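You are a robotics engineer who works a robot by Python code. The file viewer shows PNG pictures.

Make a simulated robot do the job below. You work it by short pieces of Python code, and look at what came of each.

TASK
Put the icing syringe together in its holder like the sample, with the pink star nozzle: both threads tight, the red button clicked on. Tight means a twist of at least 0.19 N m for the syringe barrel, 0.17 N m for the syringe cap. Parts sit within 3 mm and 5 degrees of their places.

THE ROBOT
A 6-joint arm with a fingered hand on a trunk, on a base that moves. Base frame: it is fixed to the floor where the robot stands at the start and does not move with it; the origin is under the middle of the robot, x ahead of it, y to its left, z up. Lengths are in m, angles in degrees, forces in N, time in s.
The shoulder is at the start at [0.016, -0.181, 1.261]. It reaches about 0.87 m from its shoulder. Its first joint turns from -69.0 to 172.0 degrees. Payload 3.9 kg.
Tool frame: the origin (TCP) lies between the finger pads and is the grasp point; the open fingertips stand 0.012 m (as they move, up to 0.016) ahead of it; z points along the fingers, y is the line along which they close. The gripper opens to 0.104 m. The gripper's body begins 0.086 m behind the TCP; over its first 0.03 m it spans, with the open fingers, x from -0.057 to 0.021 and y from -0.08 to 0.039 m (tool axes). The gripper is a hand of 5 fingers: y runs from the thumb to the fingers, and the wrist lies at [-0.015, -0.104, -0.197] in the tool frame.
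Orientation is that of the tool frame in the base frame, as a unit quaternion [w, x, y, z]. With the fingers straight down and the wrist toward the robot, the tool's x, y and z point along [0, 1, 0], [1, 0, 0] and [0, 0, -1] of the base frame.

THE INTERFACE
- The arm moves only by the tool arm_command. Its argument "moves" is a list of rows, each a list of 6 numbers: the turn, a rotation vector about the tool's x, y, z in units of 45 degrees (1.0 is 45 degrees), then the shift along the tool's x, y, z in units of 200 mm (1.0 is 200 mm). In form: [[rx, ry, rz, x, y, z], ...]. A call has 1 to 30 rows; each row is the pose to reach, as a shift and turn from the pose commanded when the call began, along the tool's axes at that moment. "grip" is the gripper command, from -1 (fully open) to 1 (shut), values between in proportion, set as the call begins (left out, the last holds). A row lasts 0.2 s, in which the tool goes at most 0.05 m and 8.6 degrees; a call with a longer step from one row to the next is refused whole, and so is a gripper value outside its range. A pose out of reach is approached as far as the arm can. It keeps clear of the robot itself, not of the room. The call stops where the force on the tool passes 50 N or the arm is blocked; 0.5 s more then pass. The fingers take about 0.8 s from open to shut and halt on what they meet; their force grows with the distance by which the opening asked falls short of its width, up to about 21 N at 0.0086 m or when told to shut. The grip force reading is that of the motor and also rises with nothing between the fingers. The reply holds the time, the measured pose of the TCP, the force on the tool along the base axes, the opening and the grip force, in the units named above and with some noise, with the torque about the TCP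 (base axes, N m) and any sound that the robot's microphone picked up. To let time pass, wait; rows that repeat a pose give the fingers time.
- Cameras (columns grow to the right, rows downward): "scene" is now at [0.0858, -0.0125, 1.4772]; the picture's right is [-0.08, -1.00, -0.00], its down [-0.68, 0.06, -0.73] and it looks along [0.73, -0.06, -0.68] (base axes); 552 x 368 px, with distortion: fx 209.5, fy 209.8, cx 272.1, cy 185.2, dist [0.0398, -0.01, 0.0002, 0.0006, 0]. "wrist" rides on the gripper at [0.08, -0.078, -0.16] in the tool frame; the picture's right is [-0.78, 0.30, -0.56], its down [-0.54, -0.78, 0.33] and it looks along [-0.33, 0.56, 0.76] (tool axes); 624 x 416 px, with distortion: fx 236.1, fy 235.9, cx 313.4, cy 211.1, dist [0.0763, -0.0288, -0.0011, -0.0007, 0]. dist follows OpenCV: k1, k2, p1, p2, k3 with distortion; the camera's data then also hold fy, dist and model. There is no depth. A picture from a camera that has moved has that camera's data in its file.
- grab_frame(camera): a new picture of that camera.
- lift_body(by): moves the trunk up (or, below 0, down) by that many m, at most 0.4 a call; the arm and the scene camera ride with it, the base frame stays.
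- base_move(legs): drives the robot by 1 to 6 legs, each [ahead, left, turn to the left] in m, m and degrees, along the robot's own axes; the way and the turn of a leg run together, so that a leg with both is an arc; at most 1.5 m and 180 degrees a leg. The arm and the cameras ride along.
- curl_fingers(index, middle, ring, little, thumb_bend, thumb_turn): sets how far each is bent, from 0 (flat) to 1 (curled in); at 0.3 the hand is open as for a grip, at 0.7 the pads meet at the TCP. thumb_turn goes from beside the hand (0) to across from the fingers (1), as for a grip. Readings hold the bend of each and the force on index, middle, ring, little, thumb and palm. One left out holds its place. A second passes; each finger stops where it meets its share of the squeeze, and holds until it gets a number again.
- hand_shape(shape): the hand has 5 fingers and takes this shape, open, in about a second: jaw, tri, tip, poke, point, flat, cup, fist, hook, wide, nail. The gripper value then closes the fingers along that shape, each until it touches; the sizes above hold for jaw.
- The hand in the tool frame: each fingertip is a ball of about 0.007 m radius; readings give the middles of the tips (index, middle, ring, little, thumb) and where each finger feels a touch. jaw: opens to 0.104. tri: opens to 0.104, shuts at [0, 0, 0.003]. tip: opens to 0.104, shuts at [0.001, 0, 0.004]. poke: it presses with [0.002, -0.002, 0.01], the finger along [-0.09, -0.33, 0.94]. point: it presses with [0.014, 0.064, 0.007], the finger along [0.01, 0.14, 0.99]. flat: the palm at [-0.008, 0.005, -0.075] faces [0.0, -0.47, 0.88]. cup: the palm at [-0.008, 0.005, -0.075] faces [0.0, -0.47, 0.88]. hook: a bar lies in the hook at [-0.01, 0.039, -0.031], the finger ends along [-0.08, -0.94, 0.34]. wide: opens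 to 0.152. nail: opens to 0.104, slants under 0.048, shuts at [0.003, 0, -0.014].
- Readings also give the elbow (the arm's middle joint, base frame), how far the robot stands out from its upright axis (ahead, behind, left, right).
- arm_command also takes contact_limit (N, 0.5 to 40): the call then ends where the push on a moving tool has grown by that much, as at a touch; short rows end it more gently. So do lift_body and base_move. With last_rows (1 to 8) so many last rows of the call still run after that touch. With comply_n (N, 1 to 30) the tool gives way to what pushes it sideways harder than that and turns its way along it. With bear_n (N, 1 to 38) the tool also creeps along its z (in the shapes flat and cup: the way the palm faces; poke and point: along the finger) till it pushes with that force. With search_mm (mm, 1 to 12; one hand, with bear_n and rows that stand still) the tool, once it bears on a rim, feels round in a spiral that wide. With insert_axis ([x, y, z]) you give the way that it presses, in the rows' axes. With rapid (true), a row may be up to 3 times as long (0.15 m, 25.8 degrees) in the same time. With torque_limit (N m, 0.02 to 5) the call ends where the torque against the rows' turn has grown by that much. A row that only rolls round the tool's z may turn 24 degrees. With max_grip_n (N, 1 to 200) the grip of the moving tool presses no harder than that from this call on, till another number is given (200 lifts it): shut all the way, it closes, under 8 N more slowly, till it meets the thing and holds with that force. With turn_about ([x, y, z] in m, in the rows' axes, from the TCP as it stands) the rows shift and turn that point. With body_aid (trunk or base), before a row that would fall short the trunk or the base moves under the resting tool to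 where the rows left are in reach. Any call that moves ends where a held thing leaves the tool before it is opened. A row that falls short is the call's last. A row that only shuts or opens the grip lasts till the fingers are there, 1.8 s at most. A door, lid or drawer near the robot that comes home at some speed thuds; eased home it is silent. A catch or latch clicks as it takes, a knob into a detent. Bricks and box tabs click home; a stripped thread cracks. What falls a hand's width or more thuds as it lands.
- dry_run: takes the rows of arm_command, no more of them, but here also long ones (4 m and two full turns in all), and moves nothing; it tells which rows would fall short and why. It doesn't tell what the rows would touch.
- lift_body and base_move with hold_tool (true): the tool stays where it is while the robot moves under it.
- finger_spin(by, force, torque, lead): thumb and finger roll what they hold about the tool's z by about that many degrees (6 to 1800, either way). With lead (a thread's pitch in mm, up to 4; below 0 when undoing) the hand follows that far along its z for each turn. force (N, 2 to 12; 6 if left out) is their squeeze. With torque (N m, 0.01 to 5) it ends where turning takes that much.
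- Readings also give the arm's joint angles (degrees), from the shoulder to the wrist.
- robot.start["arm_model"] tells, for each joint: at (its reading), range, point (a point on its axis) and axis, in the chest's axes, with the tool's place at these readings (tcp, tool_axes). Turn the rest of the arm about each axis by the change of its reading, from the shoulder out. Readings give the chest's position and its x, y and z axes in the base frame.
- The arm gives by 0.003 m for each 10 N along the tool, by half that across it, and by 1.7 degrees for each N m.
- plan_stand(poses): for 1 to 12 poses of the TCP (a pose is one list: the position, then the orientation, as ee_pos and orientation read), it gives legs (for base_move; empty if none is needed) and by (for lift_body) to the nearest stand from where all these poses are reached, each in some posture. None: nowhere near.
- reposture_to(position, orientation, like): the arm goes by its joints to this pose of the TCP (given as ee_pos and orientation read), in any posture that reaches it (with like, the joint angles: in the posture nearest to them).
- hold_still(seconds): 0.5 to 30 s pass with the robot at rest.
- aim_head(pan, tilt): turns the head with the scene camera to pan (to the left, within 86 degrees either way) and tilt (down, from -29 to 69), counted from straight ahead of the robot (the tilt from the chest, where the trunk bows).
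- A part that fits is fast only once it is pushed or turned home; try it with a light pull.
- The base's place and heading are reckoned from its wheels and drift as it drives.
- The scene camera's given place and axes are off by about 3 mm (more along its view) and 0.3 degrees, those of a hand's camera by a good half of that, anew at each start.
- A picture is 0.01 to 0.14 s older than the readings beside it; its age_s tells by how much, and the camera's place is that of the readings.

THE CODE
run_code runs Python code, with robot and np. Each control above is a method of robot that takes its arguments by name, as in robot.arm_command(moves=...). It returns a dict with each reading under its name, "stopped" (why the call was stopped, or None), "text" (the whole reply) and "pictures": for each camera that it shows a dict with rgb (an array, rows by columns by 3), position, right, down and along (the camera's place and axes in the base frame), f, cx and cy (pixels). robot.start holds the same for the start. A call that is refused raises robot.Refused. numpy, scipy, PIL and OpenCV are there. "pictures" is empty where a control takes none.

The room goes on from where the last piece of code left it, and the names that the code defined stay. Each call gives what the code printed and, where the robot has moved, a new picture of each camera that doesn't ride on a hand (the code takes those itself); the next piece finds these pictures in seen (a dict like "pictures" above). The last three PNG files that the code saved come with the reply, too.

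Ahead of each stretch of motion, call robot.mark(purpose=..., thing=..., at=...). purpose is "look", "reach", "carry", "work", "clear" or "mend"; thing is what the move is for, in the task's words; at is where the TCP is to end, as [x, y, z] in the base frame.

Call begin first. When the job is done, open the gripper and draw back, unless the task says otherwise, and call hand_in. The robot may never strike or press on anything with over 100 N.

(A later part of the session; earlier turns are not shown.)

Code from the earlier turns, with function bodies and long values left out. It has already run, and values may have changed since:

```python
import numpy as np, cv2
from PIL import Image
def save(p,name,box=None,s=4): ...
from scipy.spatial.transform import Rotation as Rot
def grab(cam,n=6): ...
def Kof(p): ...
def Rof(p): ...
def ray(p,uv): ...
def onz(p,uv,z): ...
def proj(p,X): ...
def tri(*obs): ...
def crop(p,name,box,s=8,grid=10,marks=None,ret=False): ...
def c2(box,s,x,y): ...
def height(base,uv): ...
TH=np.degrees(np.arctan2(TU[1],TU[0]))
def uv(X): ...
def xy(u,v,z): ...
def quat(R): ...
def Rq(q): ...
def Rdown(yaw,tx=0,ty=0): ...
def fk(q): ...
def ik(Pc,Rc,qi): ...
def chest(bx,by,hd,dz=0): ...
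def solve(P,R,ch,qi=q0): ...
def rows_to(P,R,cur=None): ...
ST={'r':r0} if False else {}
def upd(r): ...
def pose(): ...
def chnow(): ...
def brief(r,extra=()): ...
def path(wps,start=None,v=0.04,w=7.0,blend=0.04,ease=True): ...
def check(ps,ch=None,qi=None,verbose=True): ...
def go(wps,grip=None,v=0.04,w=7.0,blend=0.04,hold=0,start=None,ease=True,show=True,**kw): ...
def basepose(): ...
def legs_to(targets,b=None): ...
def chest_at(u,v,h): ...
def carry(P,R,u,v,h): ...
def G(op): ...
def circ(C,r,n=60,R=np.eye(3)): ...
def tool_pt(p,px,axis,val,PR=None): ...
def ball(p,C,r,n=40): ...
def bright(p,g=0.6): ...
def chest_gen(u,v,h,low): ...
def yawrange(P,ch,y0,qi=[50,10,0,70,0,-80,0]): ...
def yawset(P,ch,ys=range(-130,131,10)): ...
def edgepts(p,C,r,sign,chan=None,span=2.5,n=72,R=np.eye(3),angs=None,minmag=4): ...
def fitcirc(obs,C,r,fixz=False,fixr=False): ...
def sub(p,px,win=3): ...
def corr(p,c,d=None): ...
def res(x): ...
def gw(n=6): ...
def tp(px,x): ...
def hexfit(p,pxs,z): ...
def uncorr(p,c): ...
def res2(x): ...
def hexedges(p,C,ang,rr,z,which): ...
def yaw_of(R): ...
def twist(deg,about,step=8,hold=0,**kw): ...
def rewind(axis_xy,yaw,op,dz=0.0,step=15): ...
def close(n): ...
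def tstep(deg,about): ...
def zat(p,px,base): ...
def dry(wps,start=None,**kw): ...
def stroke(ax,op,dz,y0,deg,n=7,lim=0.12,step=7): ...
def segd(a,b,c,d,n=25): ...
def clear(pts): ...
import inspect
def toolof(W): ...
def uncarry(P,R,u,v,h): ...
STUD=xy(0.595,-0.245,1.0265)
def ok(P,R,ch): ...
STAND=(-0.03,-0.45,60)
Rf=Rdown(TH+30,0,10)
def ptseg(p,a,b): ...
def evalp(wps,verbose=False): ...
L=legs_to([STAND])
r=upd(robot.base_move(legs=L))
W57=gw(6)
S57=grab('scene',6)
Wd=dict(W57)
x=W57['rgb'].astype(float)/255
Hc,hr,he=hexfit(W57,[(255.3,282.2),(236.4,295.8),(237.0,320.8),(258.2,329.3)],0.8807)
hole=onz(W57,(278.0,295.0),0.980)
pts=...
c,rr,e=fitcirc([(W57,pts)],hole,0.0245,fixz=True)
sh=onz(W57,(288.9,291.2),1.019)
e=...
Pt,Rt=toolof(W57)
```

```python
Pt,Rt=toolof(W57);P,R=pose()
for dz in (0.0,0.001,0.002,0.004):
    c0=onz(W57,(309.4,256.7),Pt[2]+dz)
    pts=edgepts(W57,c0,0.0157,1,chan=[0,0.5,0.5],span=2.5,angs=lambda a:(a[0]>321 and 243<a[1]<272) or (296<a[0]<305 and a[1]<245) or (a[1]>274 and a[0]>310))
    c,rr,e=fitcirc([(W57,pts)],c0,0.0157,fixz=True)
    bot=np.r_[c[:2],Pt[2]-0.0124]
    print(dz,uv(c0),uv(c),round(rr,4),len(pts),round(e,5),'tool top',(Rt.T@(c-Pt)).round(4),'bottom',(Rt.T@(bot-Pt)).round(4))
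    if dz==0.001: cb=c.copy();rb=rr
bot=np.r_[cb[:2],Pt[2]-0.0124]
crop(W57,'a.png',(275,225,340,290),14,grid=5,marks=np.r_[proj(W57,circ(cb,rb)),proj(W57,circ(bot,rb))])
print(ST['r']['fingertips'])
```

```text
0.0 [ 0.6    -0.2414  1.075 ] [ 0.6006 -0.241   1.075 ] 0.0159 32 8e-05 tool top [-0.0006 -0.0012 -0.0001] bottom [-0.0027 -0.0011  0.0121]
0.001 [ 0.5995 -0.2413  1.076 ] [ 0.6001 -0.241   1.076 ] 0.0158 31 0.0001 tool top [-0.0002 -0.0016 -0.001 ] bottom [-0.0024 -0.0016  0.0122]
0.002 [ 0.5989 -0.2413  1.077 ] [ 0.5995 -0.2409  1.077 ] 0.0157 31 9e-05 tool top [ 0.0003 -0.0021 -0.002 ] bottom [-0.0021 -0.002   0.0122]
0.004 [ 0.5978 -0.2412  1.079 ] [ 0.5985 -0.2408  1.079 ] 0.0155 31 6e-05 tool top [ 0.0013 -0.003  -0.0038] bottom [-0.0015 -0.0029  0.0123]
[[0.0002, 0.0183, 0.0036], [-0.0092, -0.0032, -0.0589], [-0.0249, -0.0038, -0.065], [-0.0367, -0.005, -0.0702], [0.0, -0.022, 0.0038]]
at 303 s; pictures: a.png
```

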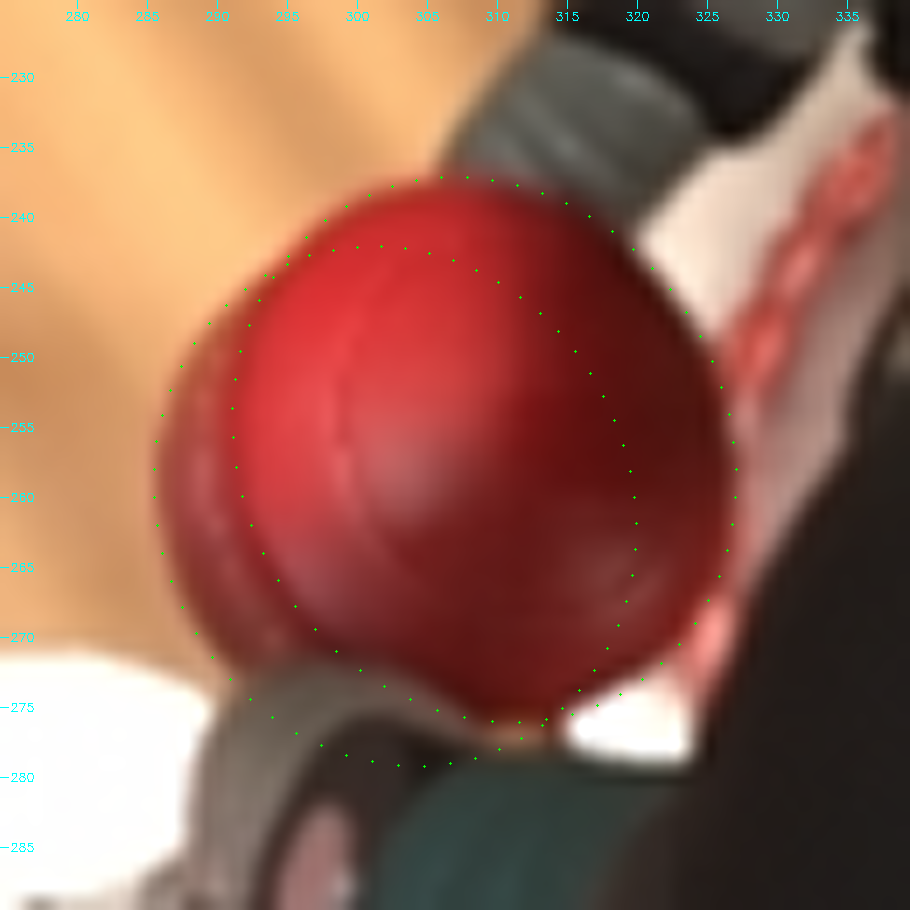

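```python
BT=Rt.T@(bot-Pt)   # bottom centre of the button in the (camera-derived) tool frame
AX3=xy(0.5916,-0.2578,1.0265)
shift=AX3+[0,0,0.010]-bot;print(shift)
P,R=pose()
wps=[(P+shift*[0.85,0.85,0.45],R),(P+shift,R)]
d=dry(wps,v=0.008,blend=0.01);print(d)
if d[0].startswith('every'):
    r=go(wps,v=0.008,blend=0.01,hold=2)
    W58=gw(6);S58=grab('scene',6)
    Pt,Rt=toolof(W58);print(uv(Pt),uv(Pt+Rt@BT))
    Wd=dict(W58);x=W58['rgb'].astype(float)/255;Wd['rgb']=(255*x**1.5).astype(np.uint8)
    crop(Wd,'a.png',(220,220,335,320),9,grid=5,marks=np.r_[proj(W58,circ(hole,0.02606)),proj(W58,circ(hole,0.006,20)),proj(W58,circ(Hc,0.0313,60))])
    crop(S58,'c.png',(250,140,295,200),16,grid=5)
```

```text
[-0.0034 -0.0185 -0.0261]
('every row is in reach', 7)
stopped: None | time_s: 305.3 | ee_pos: [0.6394, -0.0831, 1.0516] | force: [-0.2, -0.7, 0.1] | wrist_torque: [0.0, 0.0, 0.0] | opening: 0.0279 | grasp_force: 10.6 | finger forces: [9.1, 0.0, 0.0, 0.1, 8.8, 0.1] | joint angles: [13.3, 61.6, 0.0, 117.3, 44.4, -84.5, 55.2]
    mean force: [0.28, -0.3, -0.45] / touch: [[-0.0007, 0.0152, 0.0025], -, -, -, [-0.0008, -0.017, 0.0021]] / joints allow a turn about the tool's z of: [30.0, -10.0]
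[ 0.5906 -0.2585  1.0517] [ 0.5894 -0.2596  1.0393]
at 305 s; pictures: scene, a.png, c.png
```

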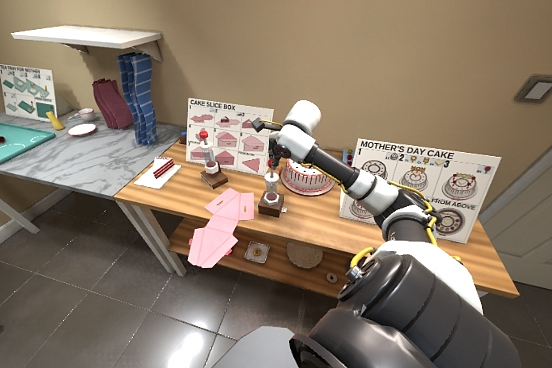

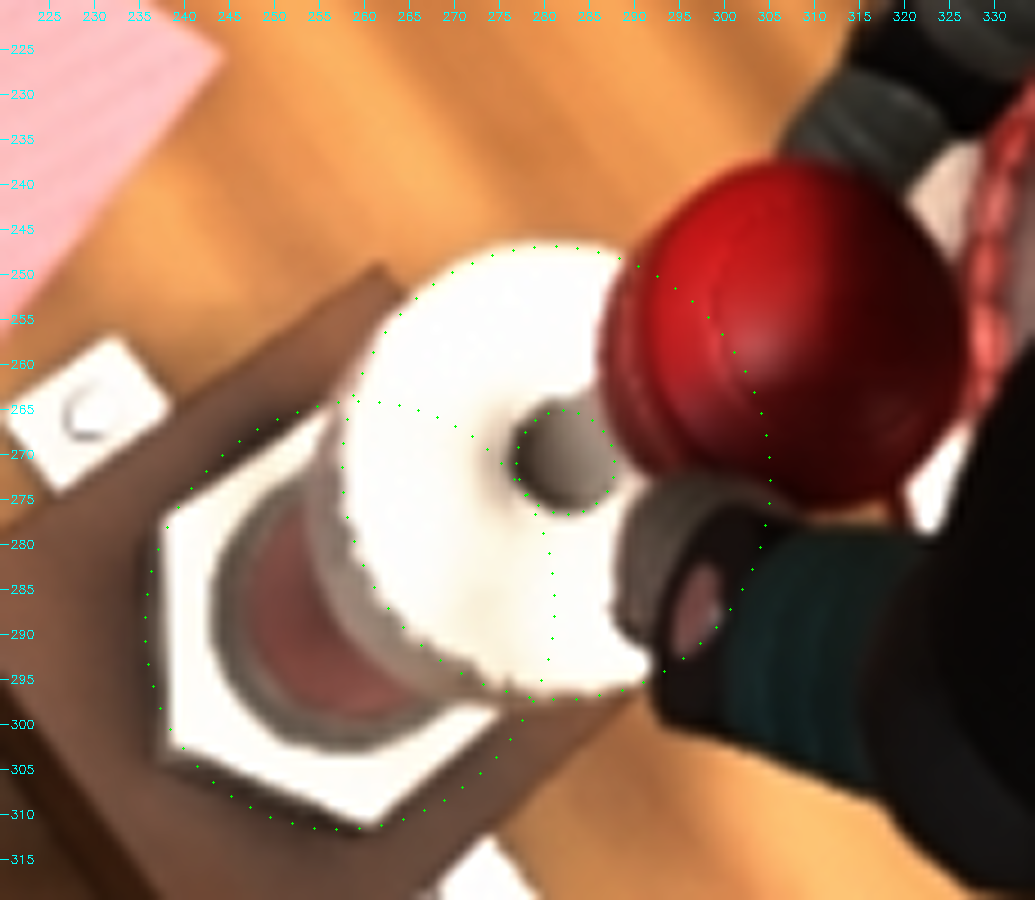

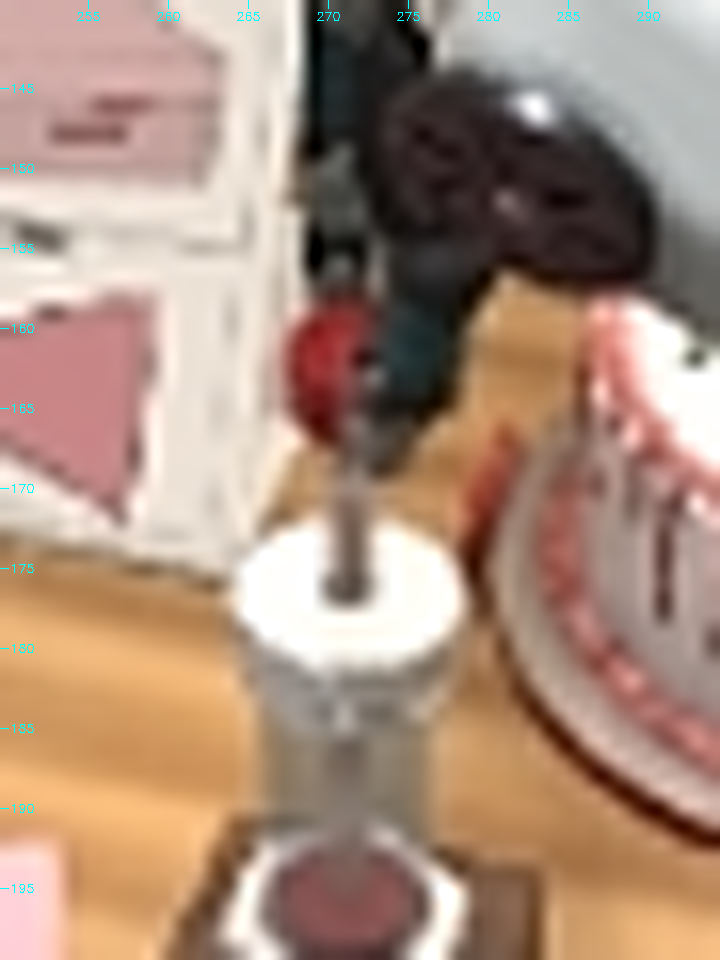

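```python
Pt,Rt=toolof(W58);bot=Pt+Rt@BT
lat=(AX3-bot)*[1,1,0];print(lat, (Rot.from_matrix(Rt@Rf.T).as_rotvec()*57.3).round(2))
P,R=pose()
wps=[(P+lat+[0,0,-0.006],R),(P+lat+[0,0,-0.023],R)]
check(path(wps,v=0.003,blend=0.002),verbose=3)
d=dry(wps,v=0.003,blend=0.002);print(d)
if d[0].startswith('every'):
    r=go(wps,v=0.003,blend=0.002,hold=1,contact_limit=2)
    W59=gw(6);S59=grab('scene',6)
    Pt,Rt=toolof(W59);print(uv(Pt),uv(Pt+Rt@BT))
    Wd=dict(W59);x=W59['rgb'].astype(float)/255;Wd['rgb']=(255*x**1.5).astype(np.uint8)
    crop(Wd,'a.png',(220,220,335,320),9,grid=5,marks=np.r_[proj(W59,circ(hole,0.02606)),proj(W59,circ(hole,0.006,20)),proj(W59,circ(Hc,0.0313,60))])
    crop(S59,'c.png',(250,140,295,200),16,grid=5)
```

```text
[ 0.0016  0.0023 -0.    ] [-0.37 -0.01  0.02]
0 [ 0.591 -0.259  1.051] [ 13.  62.   0. 117.  45. -83.  55.] 0.0 elb [ 0.42 -0.62  1.11] wr [ 0.52 -0.35  1.24]
3 [ 0.593 -0.257  1.043] [ 13.  60.   0. 116.  43. -83.  54.] 0.0 elb [ 0.42 -0.62  1.1 ] wr [ 0.53 -0.35  1.24]
6 [ 0.593 -0.257  1.035] [ 12.  60.   0. 115.  42. -82.  54.] 0.0 elb [ 0.41 -0.62  1.1 ] wr [ 0.53 -0.35  1.23]
9 [ 0.593 -0.257  1.029] [ 11.  59.   0. 115.  42. -82.  54.] 0.0 elb [ 0.41 -0.62  1.1 ] wr [ 0.53 -0.35  1.22]
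('every row is in reach', 10)
stopped: stopped in row 9: the force on the tool changed by as much as was asked; the commanded pose now lies on the row's line, as far along as the tool got | time_s: 307.6 | ee_pos: [0.6403, -0.0816, 1.034] | force: [0.9, 0.7, 0.2] | wrist_torque: [-0.01, -0.02, -0.01] | opening: 0.0279 | grasp_force: 10.1 | finger forces: [9.3, 0.0, 0.0, 0.1, 8.8, 0.0] | joint angles: [12.4, 59.1, 0.0, 116.1, 41.9, -83.6, 53.8]
    touch: [[0.0008, 0.015, 0.0017], -, -, -, [0.0, -0.0177, 0.0022]] / joints allow a turn about the tool's z of: [30.0, -20.0] / stopped in row 9: the force on the tool changed by as much as was asked; the commanded pose now lies on the row's line, as far along as the tool got
[ 0.5935 -0.2562  1.0351] [ 0.5923 -0.2573  1.0227]
at 308 s; pictures: scene, a.png, c.png
```

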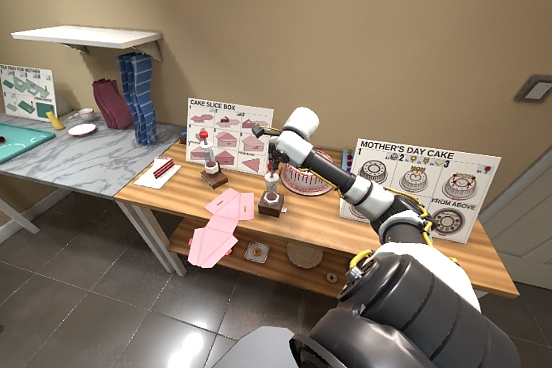

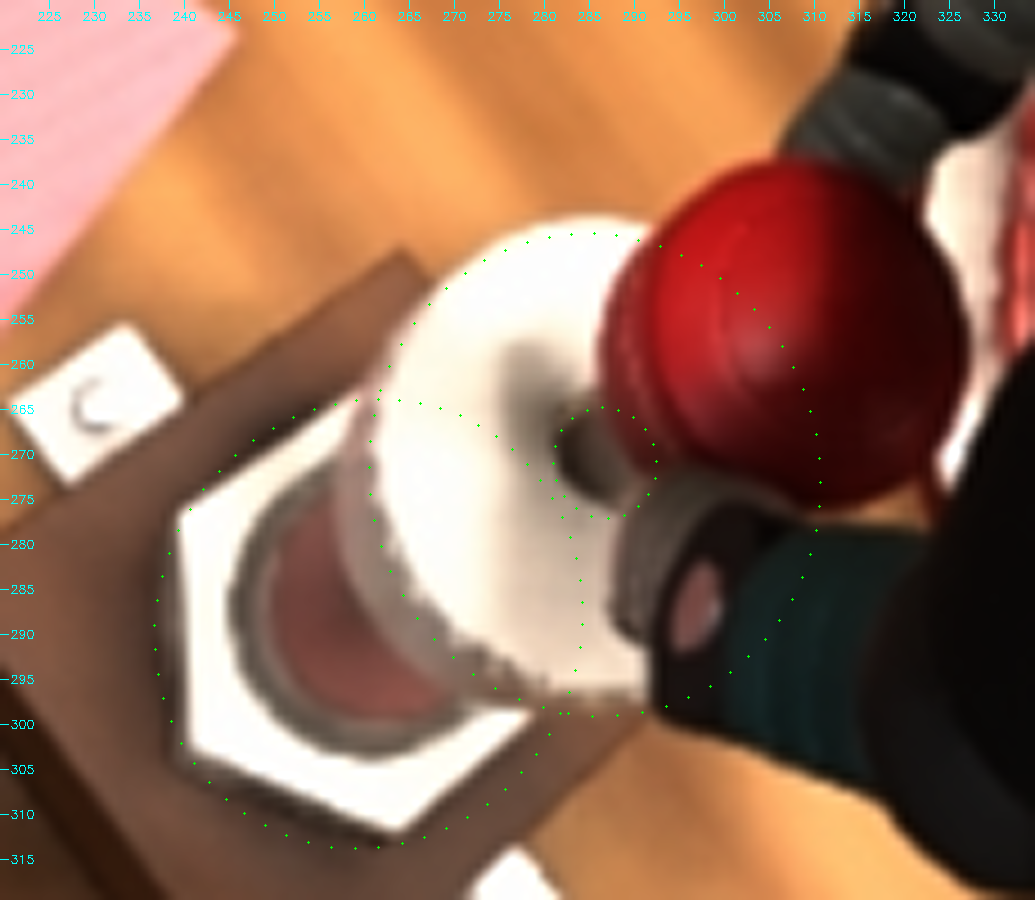

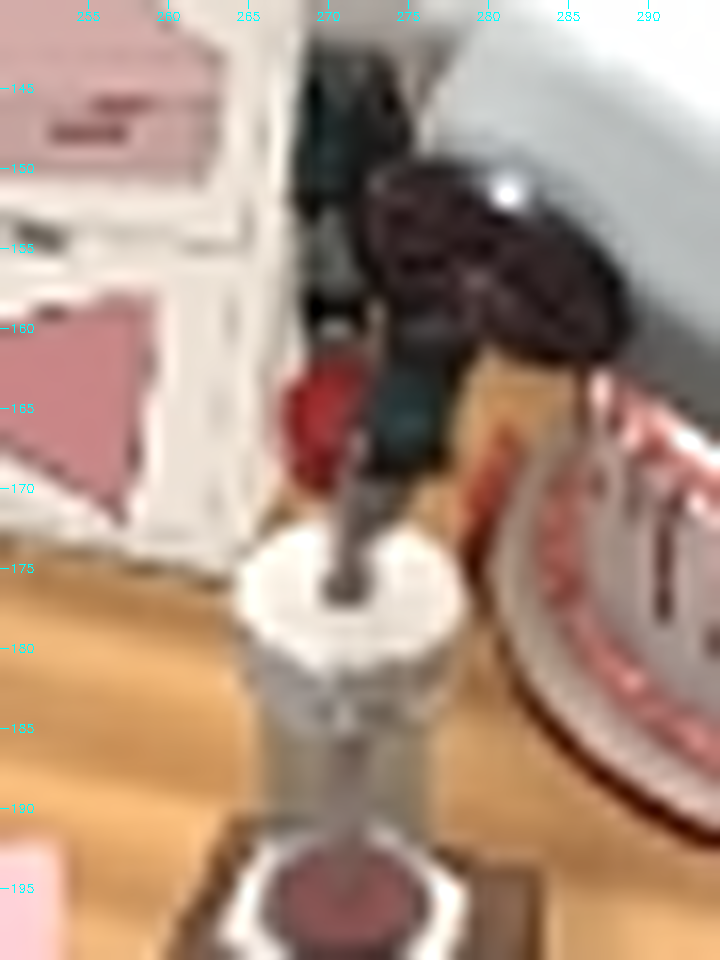

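```python
P,R=pose()
robot.mark(purpose='work',thing='red button',at=[float(x) for x in P+[0,0,-0.004]])
dn=R.T@np.array([0,0,-1.0])
rows=[[0,0,0]+[float(x) for x in dn*0.001*k/0.2] for k in range(0,11)]
r=upd(robot.arm_command(moves=rows,grip=1.0,max_grip_n=20,contact_limit=14))
brief(r,['fingertips'])
W60=gw(6);S60=grab('scene',6)
Pt,Rt=toolof(W60);print(uv(Pt),uv(Pt+Rt@BT))
Wd=dict(W60);x=W60['rgb'].astype(float)/255;Wd['rgb']=(255*x**1.2).astype(np.uint8)
crop(Wd,'a.png',(220,220,335,320),9,grid=5,marks=np.r_[proj(W60,circ(hole,0.02606)),proj(W60,circ(hole,0.006,20)),proj(W60,circ(Hc,0.0313,60))])
crop(S60,'c.png',(250,140,295,200),16,grid=5)
```

```text
stopped: None | time_s: 310.1 | ee_pos: [0.6407, -0.0802, 1.0301] | force: [-1.0, 0.5, 11.4] | wrist_torque: [0.06, 0.0, 0.06] | opening: 0.0249 | grasp_force: 19.6 | finger forces: [19.9, 0.0, 0.0, 0.1, 19.4, 0.0] | joint angles: [12.0, 58.3, 0.0, 115.7, 40.9, -82.8, 53.3] | fingertips: [[-0.0001, 0.0184, 0.0042], [-0.0087, -0.0012, -0.059], [-0.0249, -0.0038, -0.065], [-0.0367, -0.005, -0.0702], [0.0022, -0.0206, 0.0028]]
    touch: [[-0.0004, 0.0151, 0.0027], -, -, -, [0.0018, -0.016, 0.002]] / joints allow a turn about the tool's z of: [40.0, -110.0] / heard: snap
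[ 0.5915 -0.2555  1.0307] [ 0.5903 -0.2565  1.0183]
at 310 s; pictures: scene, a.png, c.png
```

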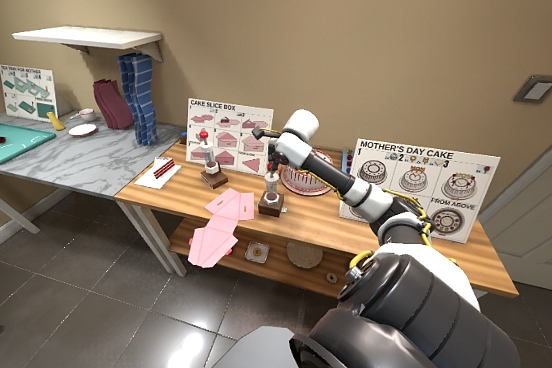

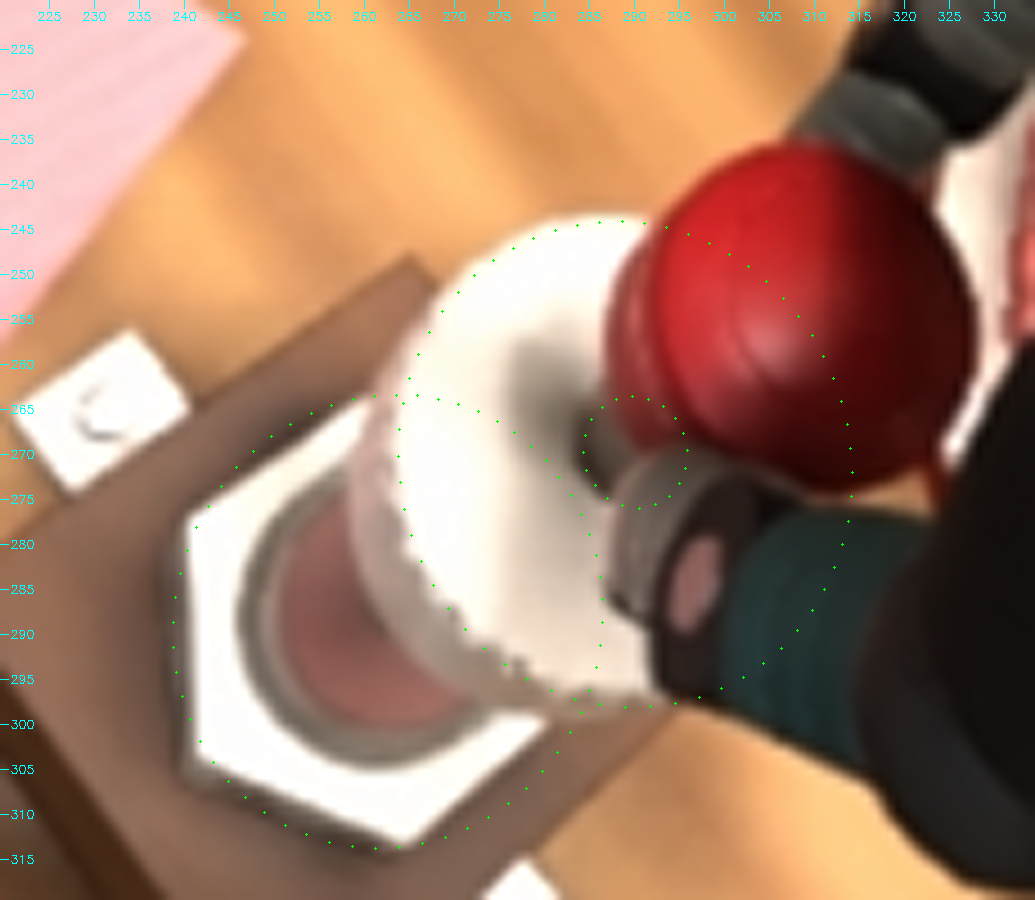

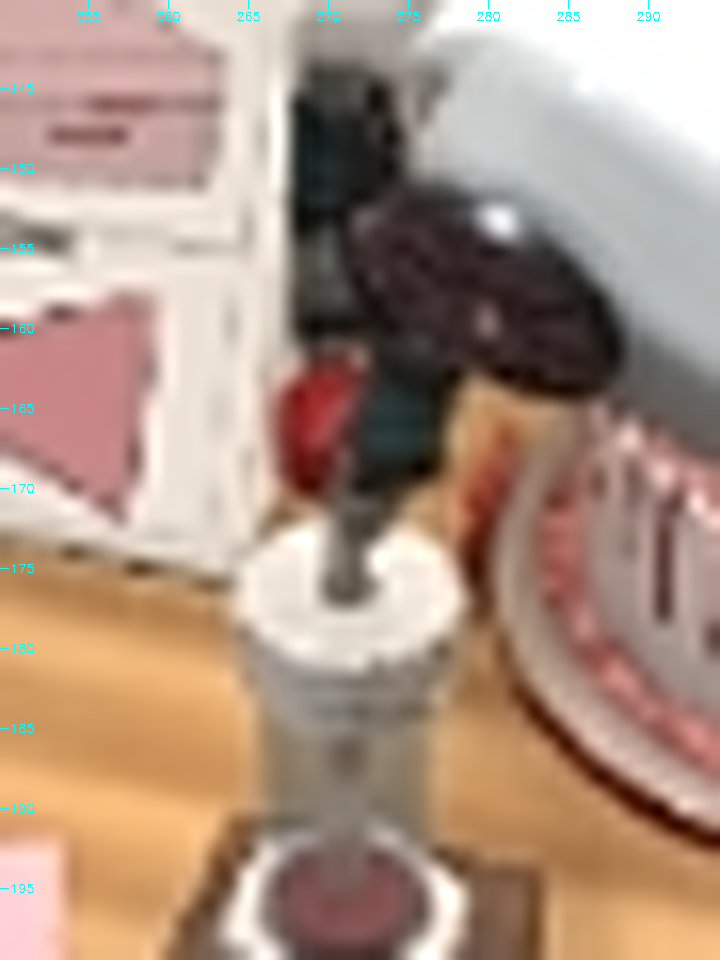

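```python
rows=[[0,0,0]+[float(x) for x in -dn*k/0.2] for k in (0.003,0.007,0.011,0.014,0.016,0.016,0.016)]
r=upd(robot.arm_command(moves=rows,max_grip_n=12))
brief(r,['fingertips'])
W61=gw(6);S61=grab('scene',8)
Pt,Rt=toolof(W61);print(uv(Pt),uv(Pt+Rt@BT))
Wd=dict(W61);x=W61['rgb'].astype(float)/255;Wd['rgb']=(255*x**1.2).astype(np.uint8)
crop(Wd,'a.png',(220,220,335,320),9,grid=5,marks=np.r_[proj(W61,circ(hole,0.02606)),proj(W61,circ(hole,0.006,20)),proj(W61,circ(Hc,0.0313,60))])
Image.fromarray(np.hstack([crop(S,None,(255,152,290,215),14,grid=5,ret=True) for S in (S60,S61)])).save('c.png')
```

```text
stopped: None | time_s: 311.8 | ee_pos: [0.6406, -0.0802, 1.0409] | force: [0.7, 1.0, -1.2] | wrist_torque: [0.02, 0.01, -0.01] | opening: 0.0243 | grasp_force: 5.0 | finger forces: [5.4, 0.1, 0.1, 0.0, 5.3, 0.0] | joint angles: [13.4, 59.0, 0.0, 116.3, 42.2, -84.7, 53.7] | fingertips: [[0.0001, 0.0186, 0.0045], [-0.0083, -0.0024, -0.0585], [-0.0249, -0.0038, -0.065], [-0.0367, -0.005, -0.0702], [0.0007, -0.0218, 0.0034]]
    mean force: [0.16, -0.3, -0.35] / touch: [[0.0005, 0.0147, 0.0027], -, -, -, [0.0009, -0.017, 0.0018]] / joints allow a turn about the tool's z of: [30.0, -20.0]
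[ 0.5916 -0.2562  1.0406] [ 0.5903 -0.2573  1.0282]
at 312 s; pictures: scene, a.png, c.png
```

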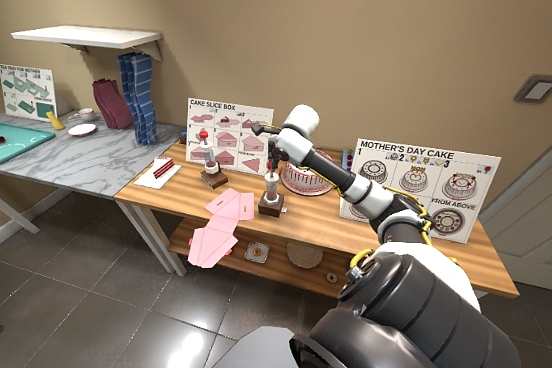

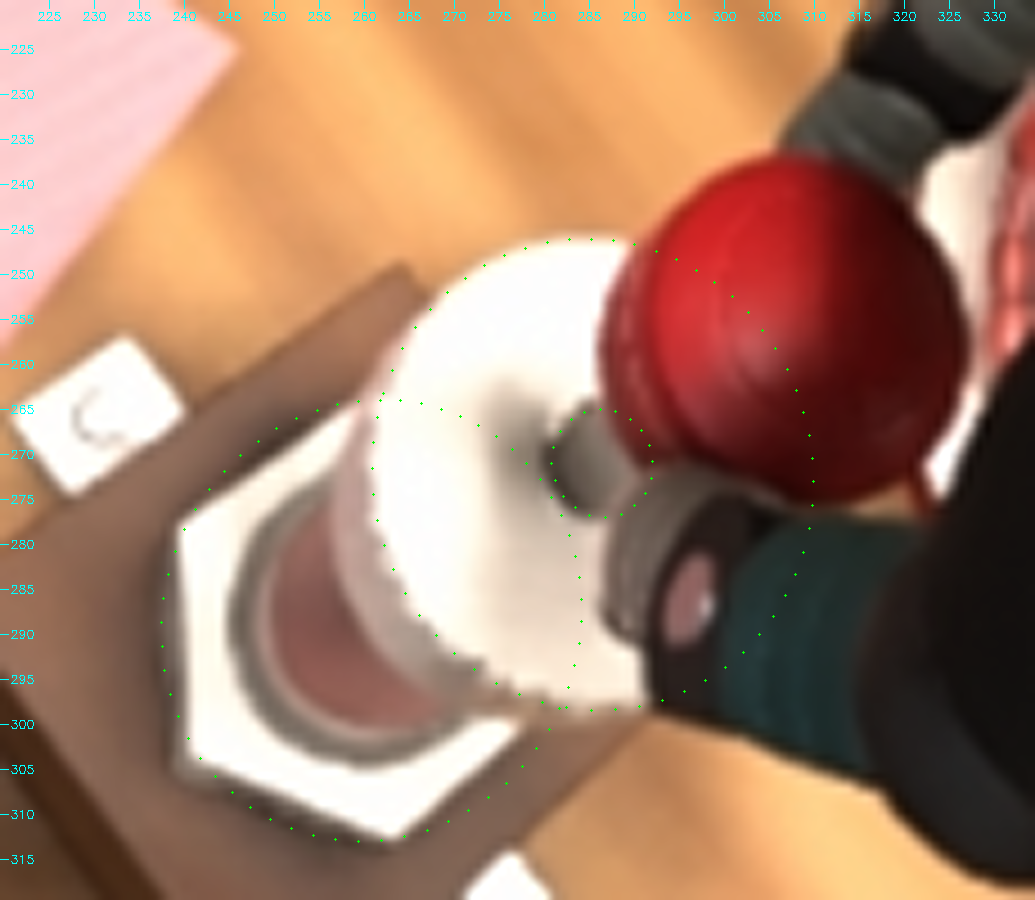

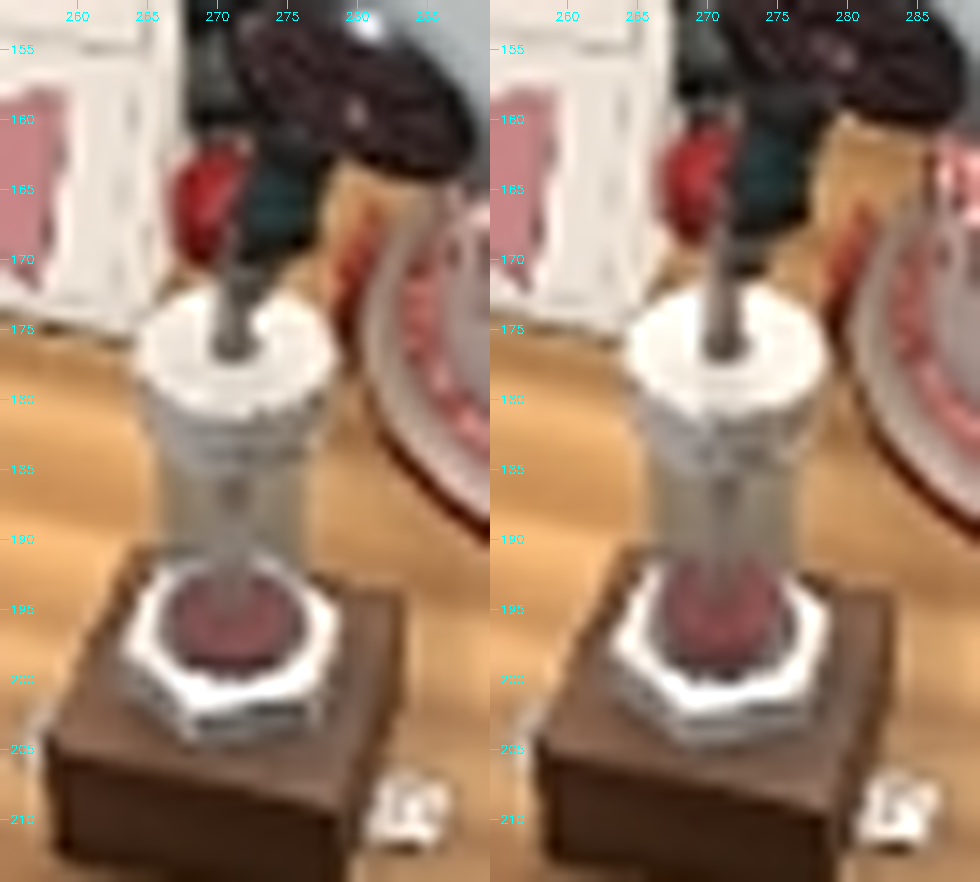

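```python
rows=[[0,0,0]+[float(x) for x in dn*k/0.2] for k in (0.002,0.005,0.008,0.010,0.0115,0.013,0.014,0.015,0.016)]
r=upd(robot.arm_command(moves=rows,grip=1.0,max_grip_n=16,contact_limit=8))
brief(r,['fingertips'])
W62=gw(6);S62=grab('scene',8)
Pt,Rt=toolof(W62);print(uv(Pt),uv(Pt+Rt@BT))
Image.fromarray(np.hstack([crop(S,None,(255,152,290,215),14,grid=5,ret=True) for S in (S60,S62)])).save('c.png')
# plan the retreat
P,R=pose()
for tgt,y in [((0.60,-0.22,1.11),30),((0.58,-0.17,1.11),35),((0.62,-0.20,1.12),40),((0.56,-0.15,1.10),40)]:
    wps=[(P+[0,0,0.045],R),(xy(*tgt),Rdown(TH+y,0,10))]
    print(tgt,dry(wps,v=0.025,blend=0.02));check(path(wps,v=0.025,blend=0.02),verbose=4)
```

```text
stopped: stopped in row 8: the force on the tool changed by as much as was asked; the commanded pose now lies on the row's line, as far along as the tool got | time_s: 313.9 | ee_pos: [0.6419, -0.0793, 1.0311] | force: [-0.3, -0.2, 3.9] | wrist_torque: [0.0, -0.01, -0.01] | opening: 0.0257 | grasp_force: 14.7 | finger forces: [13.5, 0.1, 0.0, 0.0, 14.0, 0.0] | joint angles: [12.8, 57.8, 0.0, 115.6, 40.9, -83.9, 52.9] | fingertips: [[0.0006, 0.0177, 0.0037], [-0.0083, -0.0024, -0.0585], [-0.0249, -0.0038, -0.065], [-0.0367, -0.005, -0.0702], [0.0008, -0.0208, 0.0028]]
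    touch: [[0.0017, 0.0143, 0.0037], -, -, -, [0.0006, -0.0162, 0.0026]] / joints allow a turn about the tool's z of: [40.0, -110.0] / stopped in row 8: the force on the tool changed by as much as was asked; the commanded pose now lies on the row's line, as far along as the tool got
[ 0.5936 -0.2547  1.0316] [ 0.5924 -0.2558  1.0192]
(0.6, -0.22, 1.11) ('every row is in reach', 6)
0 [ 0.594 -0.256  1.039] [ 13.  59.   0. 115.  42. -83.  53.] 0.0 elb [ 0.41 -0.61  1.1 ] wr [ 0.53 -0.35  1.23]
4 [ 0.599 -0.226  1.105] [  34.   45.    0.  109.   35. -101.   42.] 0.0 elb [ 0.41 -0.51  1.08] wr [ 0.53 -0.32  1.3 ]
5 [ 0.6  -0.22  1.11] [  36.   43.    0.  108.   34. -103.   40.] 0.0 elb [ 0.41 -0.5   1.08] wr [ 0.53 -0.31  1.3 ]
(0.58, -0.17, 1.11) ('every row is in reach', 8)
0 [ 0.594 -0.256  1.039] [ 13.  59.   0. 115.  42. -83.  53.] 0.0 elb [ 0.41 -0.61  1.1 ] wr [ 0.53 -0.35  1.23]
4 [ 0.587 -0.213  1.093] [  33.   42.    0.  110.   33. -101.   40.] 0.0 elb [ 0.41 -0.5   1.07] wr [ 0.53 -0.31  1.28]
7 [ 0.58 -0.17  1.11] [  43.   30.    0.  103.   24. -106.   31.] 0.0 elb [ 0.39 -0.43  1.07] wr [ 0.52 -0.27  1.3 ]
(0.62, -0.2, 1.12) ('every row is in reach', 7)
0 [ 0.594 -0.256  1.039] [ 13.  59.   0. 115.  42. -83.  53.] 0.0 elb [ 0.41 -0.61  1.1 ] wr [ 0.53 -0.35  1.23]
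4 [ 0.611 -0.219  1.105] [ 36.  46.   0. 105.  40. -98.  34.] 0.0 elb [ 0.42 -0.51  1.09] wr [ 0.56 -0.32  1.3 ]
6 [ 0.62 -0.2   1.12] [  43.   41.    0.   99.   37. -101.   27.] 0.0 elb [ 0.42 -0.47  1.09] wr [ 0.57 -0.3   1.31]
(0.56, -0.15, 1.1) ('every row is in reach', 9)
0 [ 0.594 -0.256  1.039] [ 13.  59.   0. 115.  42. -83.  53.] 0.0 elb [ 0.41 -0.61  1.1 ] wr [ 0.53 -0.35  1.23]
4 [ 0.58  -0.214  1.086] [  31.   43.    0.  111.   35. -100.   40.] 0.0 elb [ 0.4  -0.51  1.06] wr [ 0.52 -0.31  1.28]
8 [ 0.56 -0.15  1.1 ] [  43.   27.    0.  103.   23. -106.   27.] 0.0 elb [ 0.37 -0.41  1.06] wr [ 0.51 -0.25  1.29]
at 314 s; pictures: scene, c.png
```

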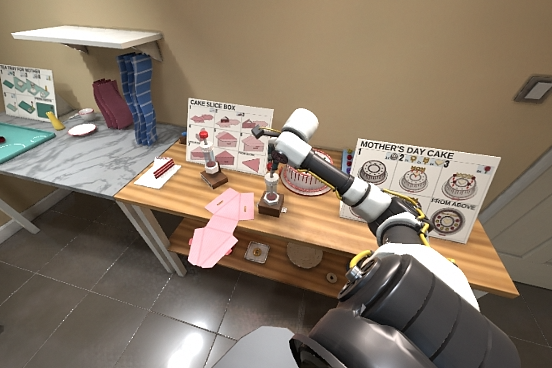

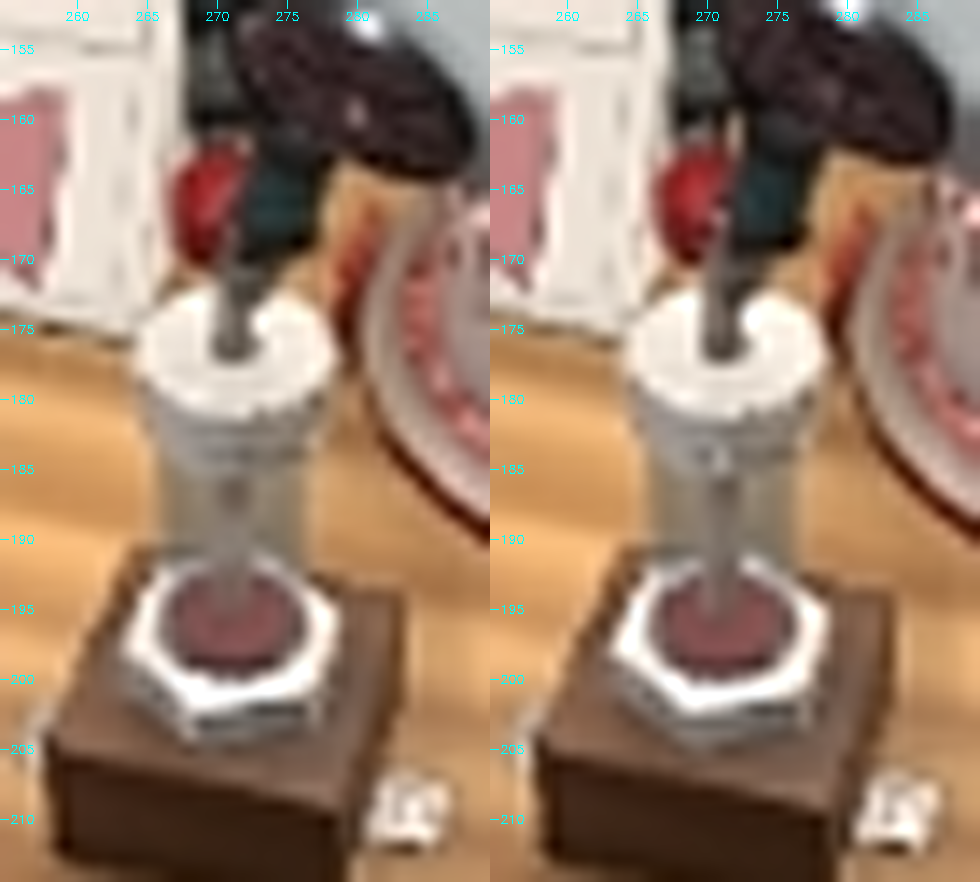

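```python
P,R=pose()
END=xy(0.58,-0.145,1.115)
wps=[(P+[0,0,0.045],R),(END,Rdown(TH+38,0,10))]
ps=[(P,R)]*2+path(wps,v=0.025,blend=0.02);ps+=[ps[-1]]
rows=[[float(x) for x in rows_to(a,b,(P,R))] for a,b in ps]
t=robot.dry_run(moves=rows)['text'].split('\n')[0];print(t)
if t.startswith('every'):
    robot.mark(purpose='clear',thing='icing syringe',at=[float(x) for x in END])
    r=upd(robot.arm_command(moves=rows,grip=-1.0));brief(r)
    W63=gw(6);S63=grab('scene',10)
    Image.fromarray(cv2.resize(W63['rgb'],None,fx=2,fy=2,interpolation=cv2.INTER_CUBIC)).save('b.png')
    crop(S63,'c.png',(190,115,300,225),9,grid=10)
```

```text
every row is in reach
stopped: None | time_s: 317.7 | ee_pos: [0.5967, 0.0235, 1.1128] | force: [0.4, -0.3, 0.5] | wrist_torque: [0.03, 0.01, 0.02] | opening: 0.0999 | grasp_force: 0.0 | finger forces: [0.0, 0.0, 0.1, 0.0, 0.1, 0.0] | joint angles: [47.4, 25.6, 0.0, 98.6, 20.5, -106.5, 25.9]
    joints allow a turn about the tool's z of: [40.0, -90.0]
at 318 s; pictures: scene, b.png, c.png
```

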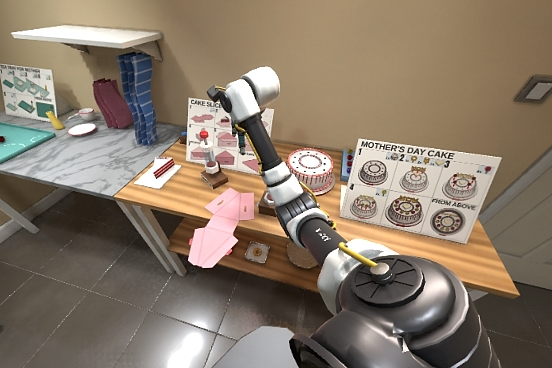

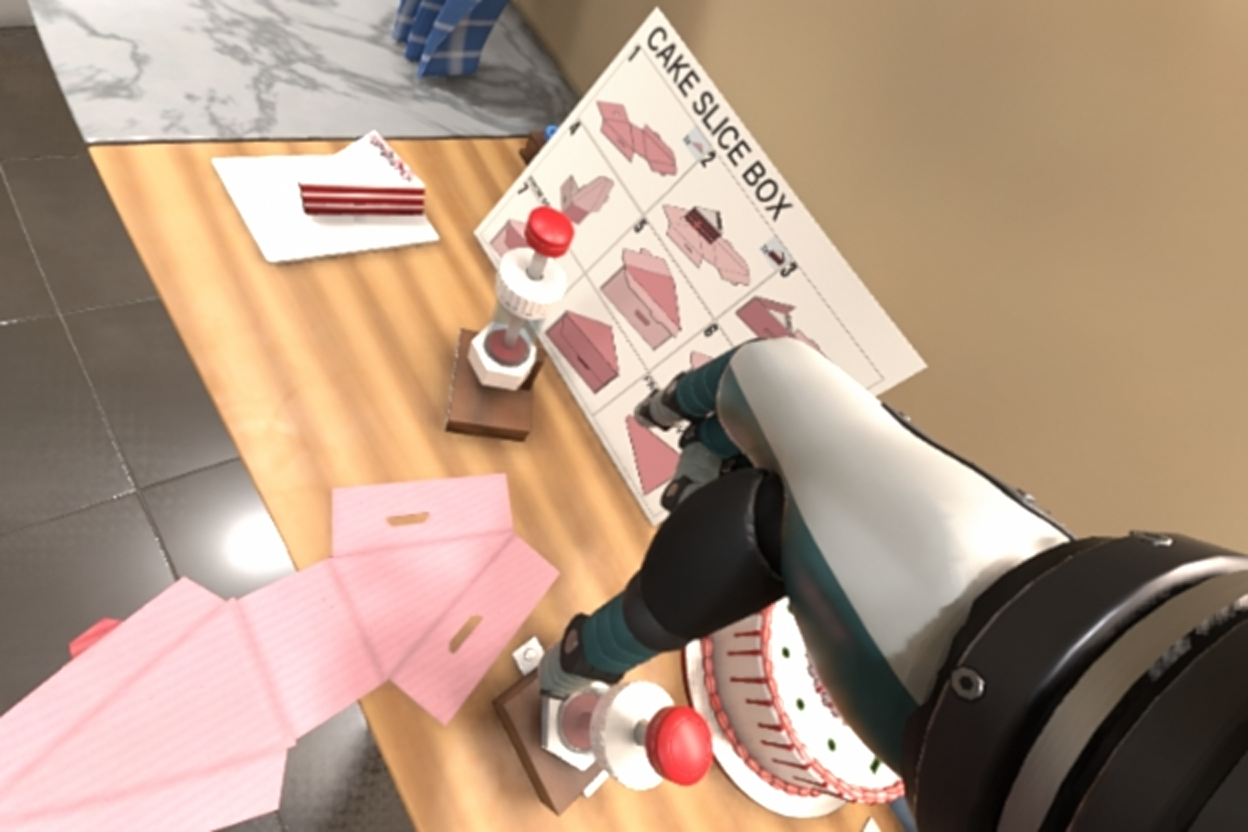

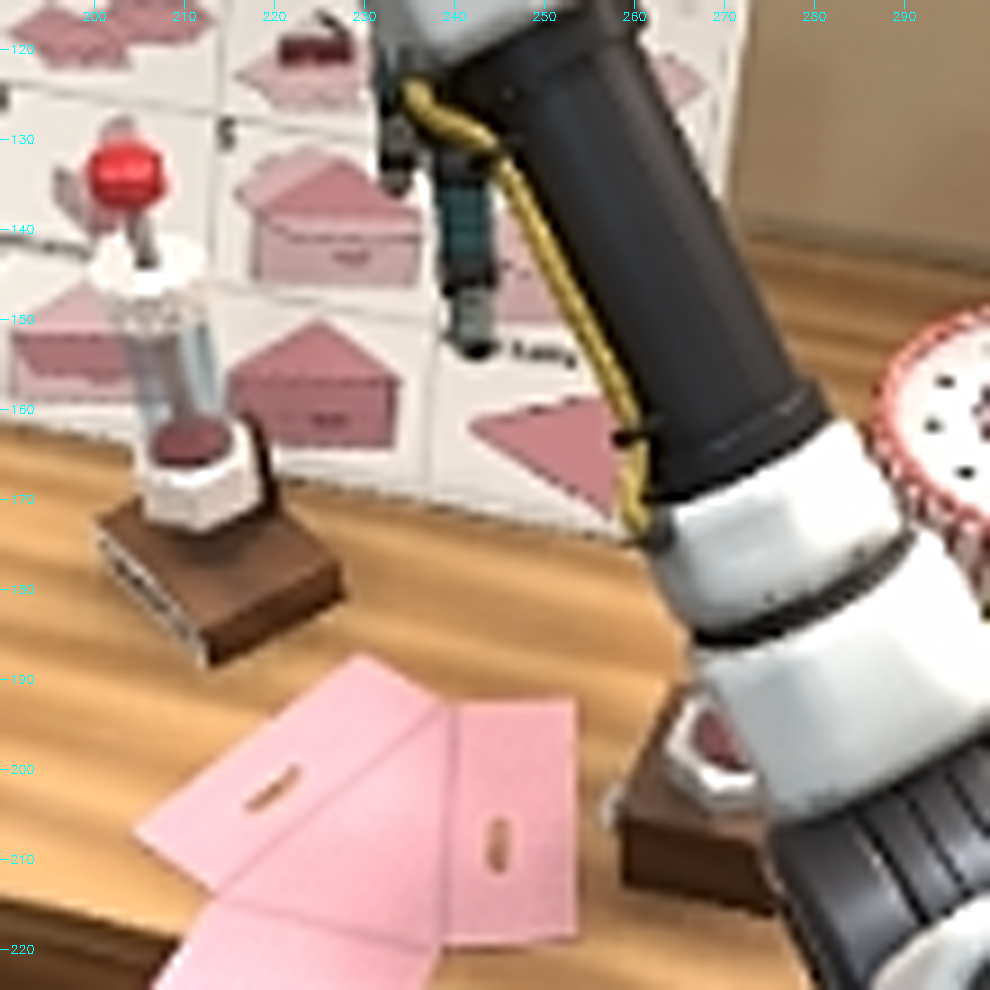

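```python
red=[1,-0.5,-0.5]
def fitobj(obs,C,r,sign,chan,angs=None,fixr=True,fixz=False,it=3,span=3):
    for i in range(it):
        O=[(p,edgepts(p,C,r,sign,chan=chan,span=span,angs=(angs[k] if angs else None))) for k,p in enumerate(obs)]
        C,rr,e=fitcirc(O,C,r,fixr=fixr,fixz=fixz)
    return C,rr,e,[len(o[1]) for o in O]
c_cap=onz(W63,(319.5,367),0.980)
Cc,rc,e,n=fitobj([W63],c_cap,0.026,-1,[0,0,1],angs=[lambda a:a[0]>306 and a[0]<336 and (a[1]<353 or a[1]>388)],fixr=False,fixz=True);print('cap',uv(Cc),rc,e,n)
# button's upper edge: far side only
for z in (1.029,1.031,1.033,1.035):
    print(z,uv(onz(W63,(341.6,372.5),z)))
mk=np.r_[proj(W63,circ(Cc,rc)),proj(W63,circ(np.r_[Cc[:2],1.0325],0.0158)),proj(W63,circ(np.r_[Cc[:2],1.0193],0.0158))]
crop(W63,'a.png',(262,325,366,405),10,grid=10,marks=mk)
# sample by the two wrist views
Xh,e=tri((W57,(194.2,57.5)),(W63,(267.3,136.2)));print('sample hole',uv(Xh),e)
Cs=Xh.copy()
ims=[]
for p,box in ((W57,(160,0,230,150)),(W63,(225,85,295,235))):
    mk=np.r_[proj(p,circ(Cs,0.026)),proj(p,circ(Cs+[0,0,0.0525],0.0158,30)),proj(p,circ(Cs+[0,0,0.0393],0.0158,30)),proj(p,circ(Cs-[0,0,0.0993],0.0313,40))]
    ims.append(crop(p,None,box,7,marks=mk,ret=True))
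Image.fromarray(np.hstack(ims)).save('b.png')
```

```text
cap [ 0.592  -0.2596  0.98  ] 0.02616139116712664 8.674452216919128e-05 [34]
1.029 [ 0.5908 -0.2599  1.029 ]
1.031 [ 0.5899 -0.259   1.031 ]
1.033 [ 0.5891 -0.2582  1.033 ]
1.035 [ 0.5883 -0.2573  1.035 ]
sample hole [0.674  0.0511 1.0049] [0.0003, 0.0003]
at 318 s; pictures: a.png, b.png
```

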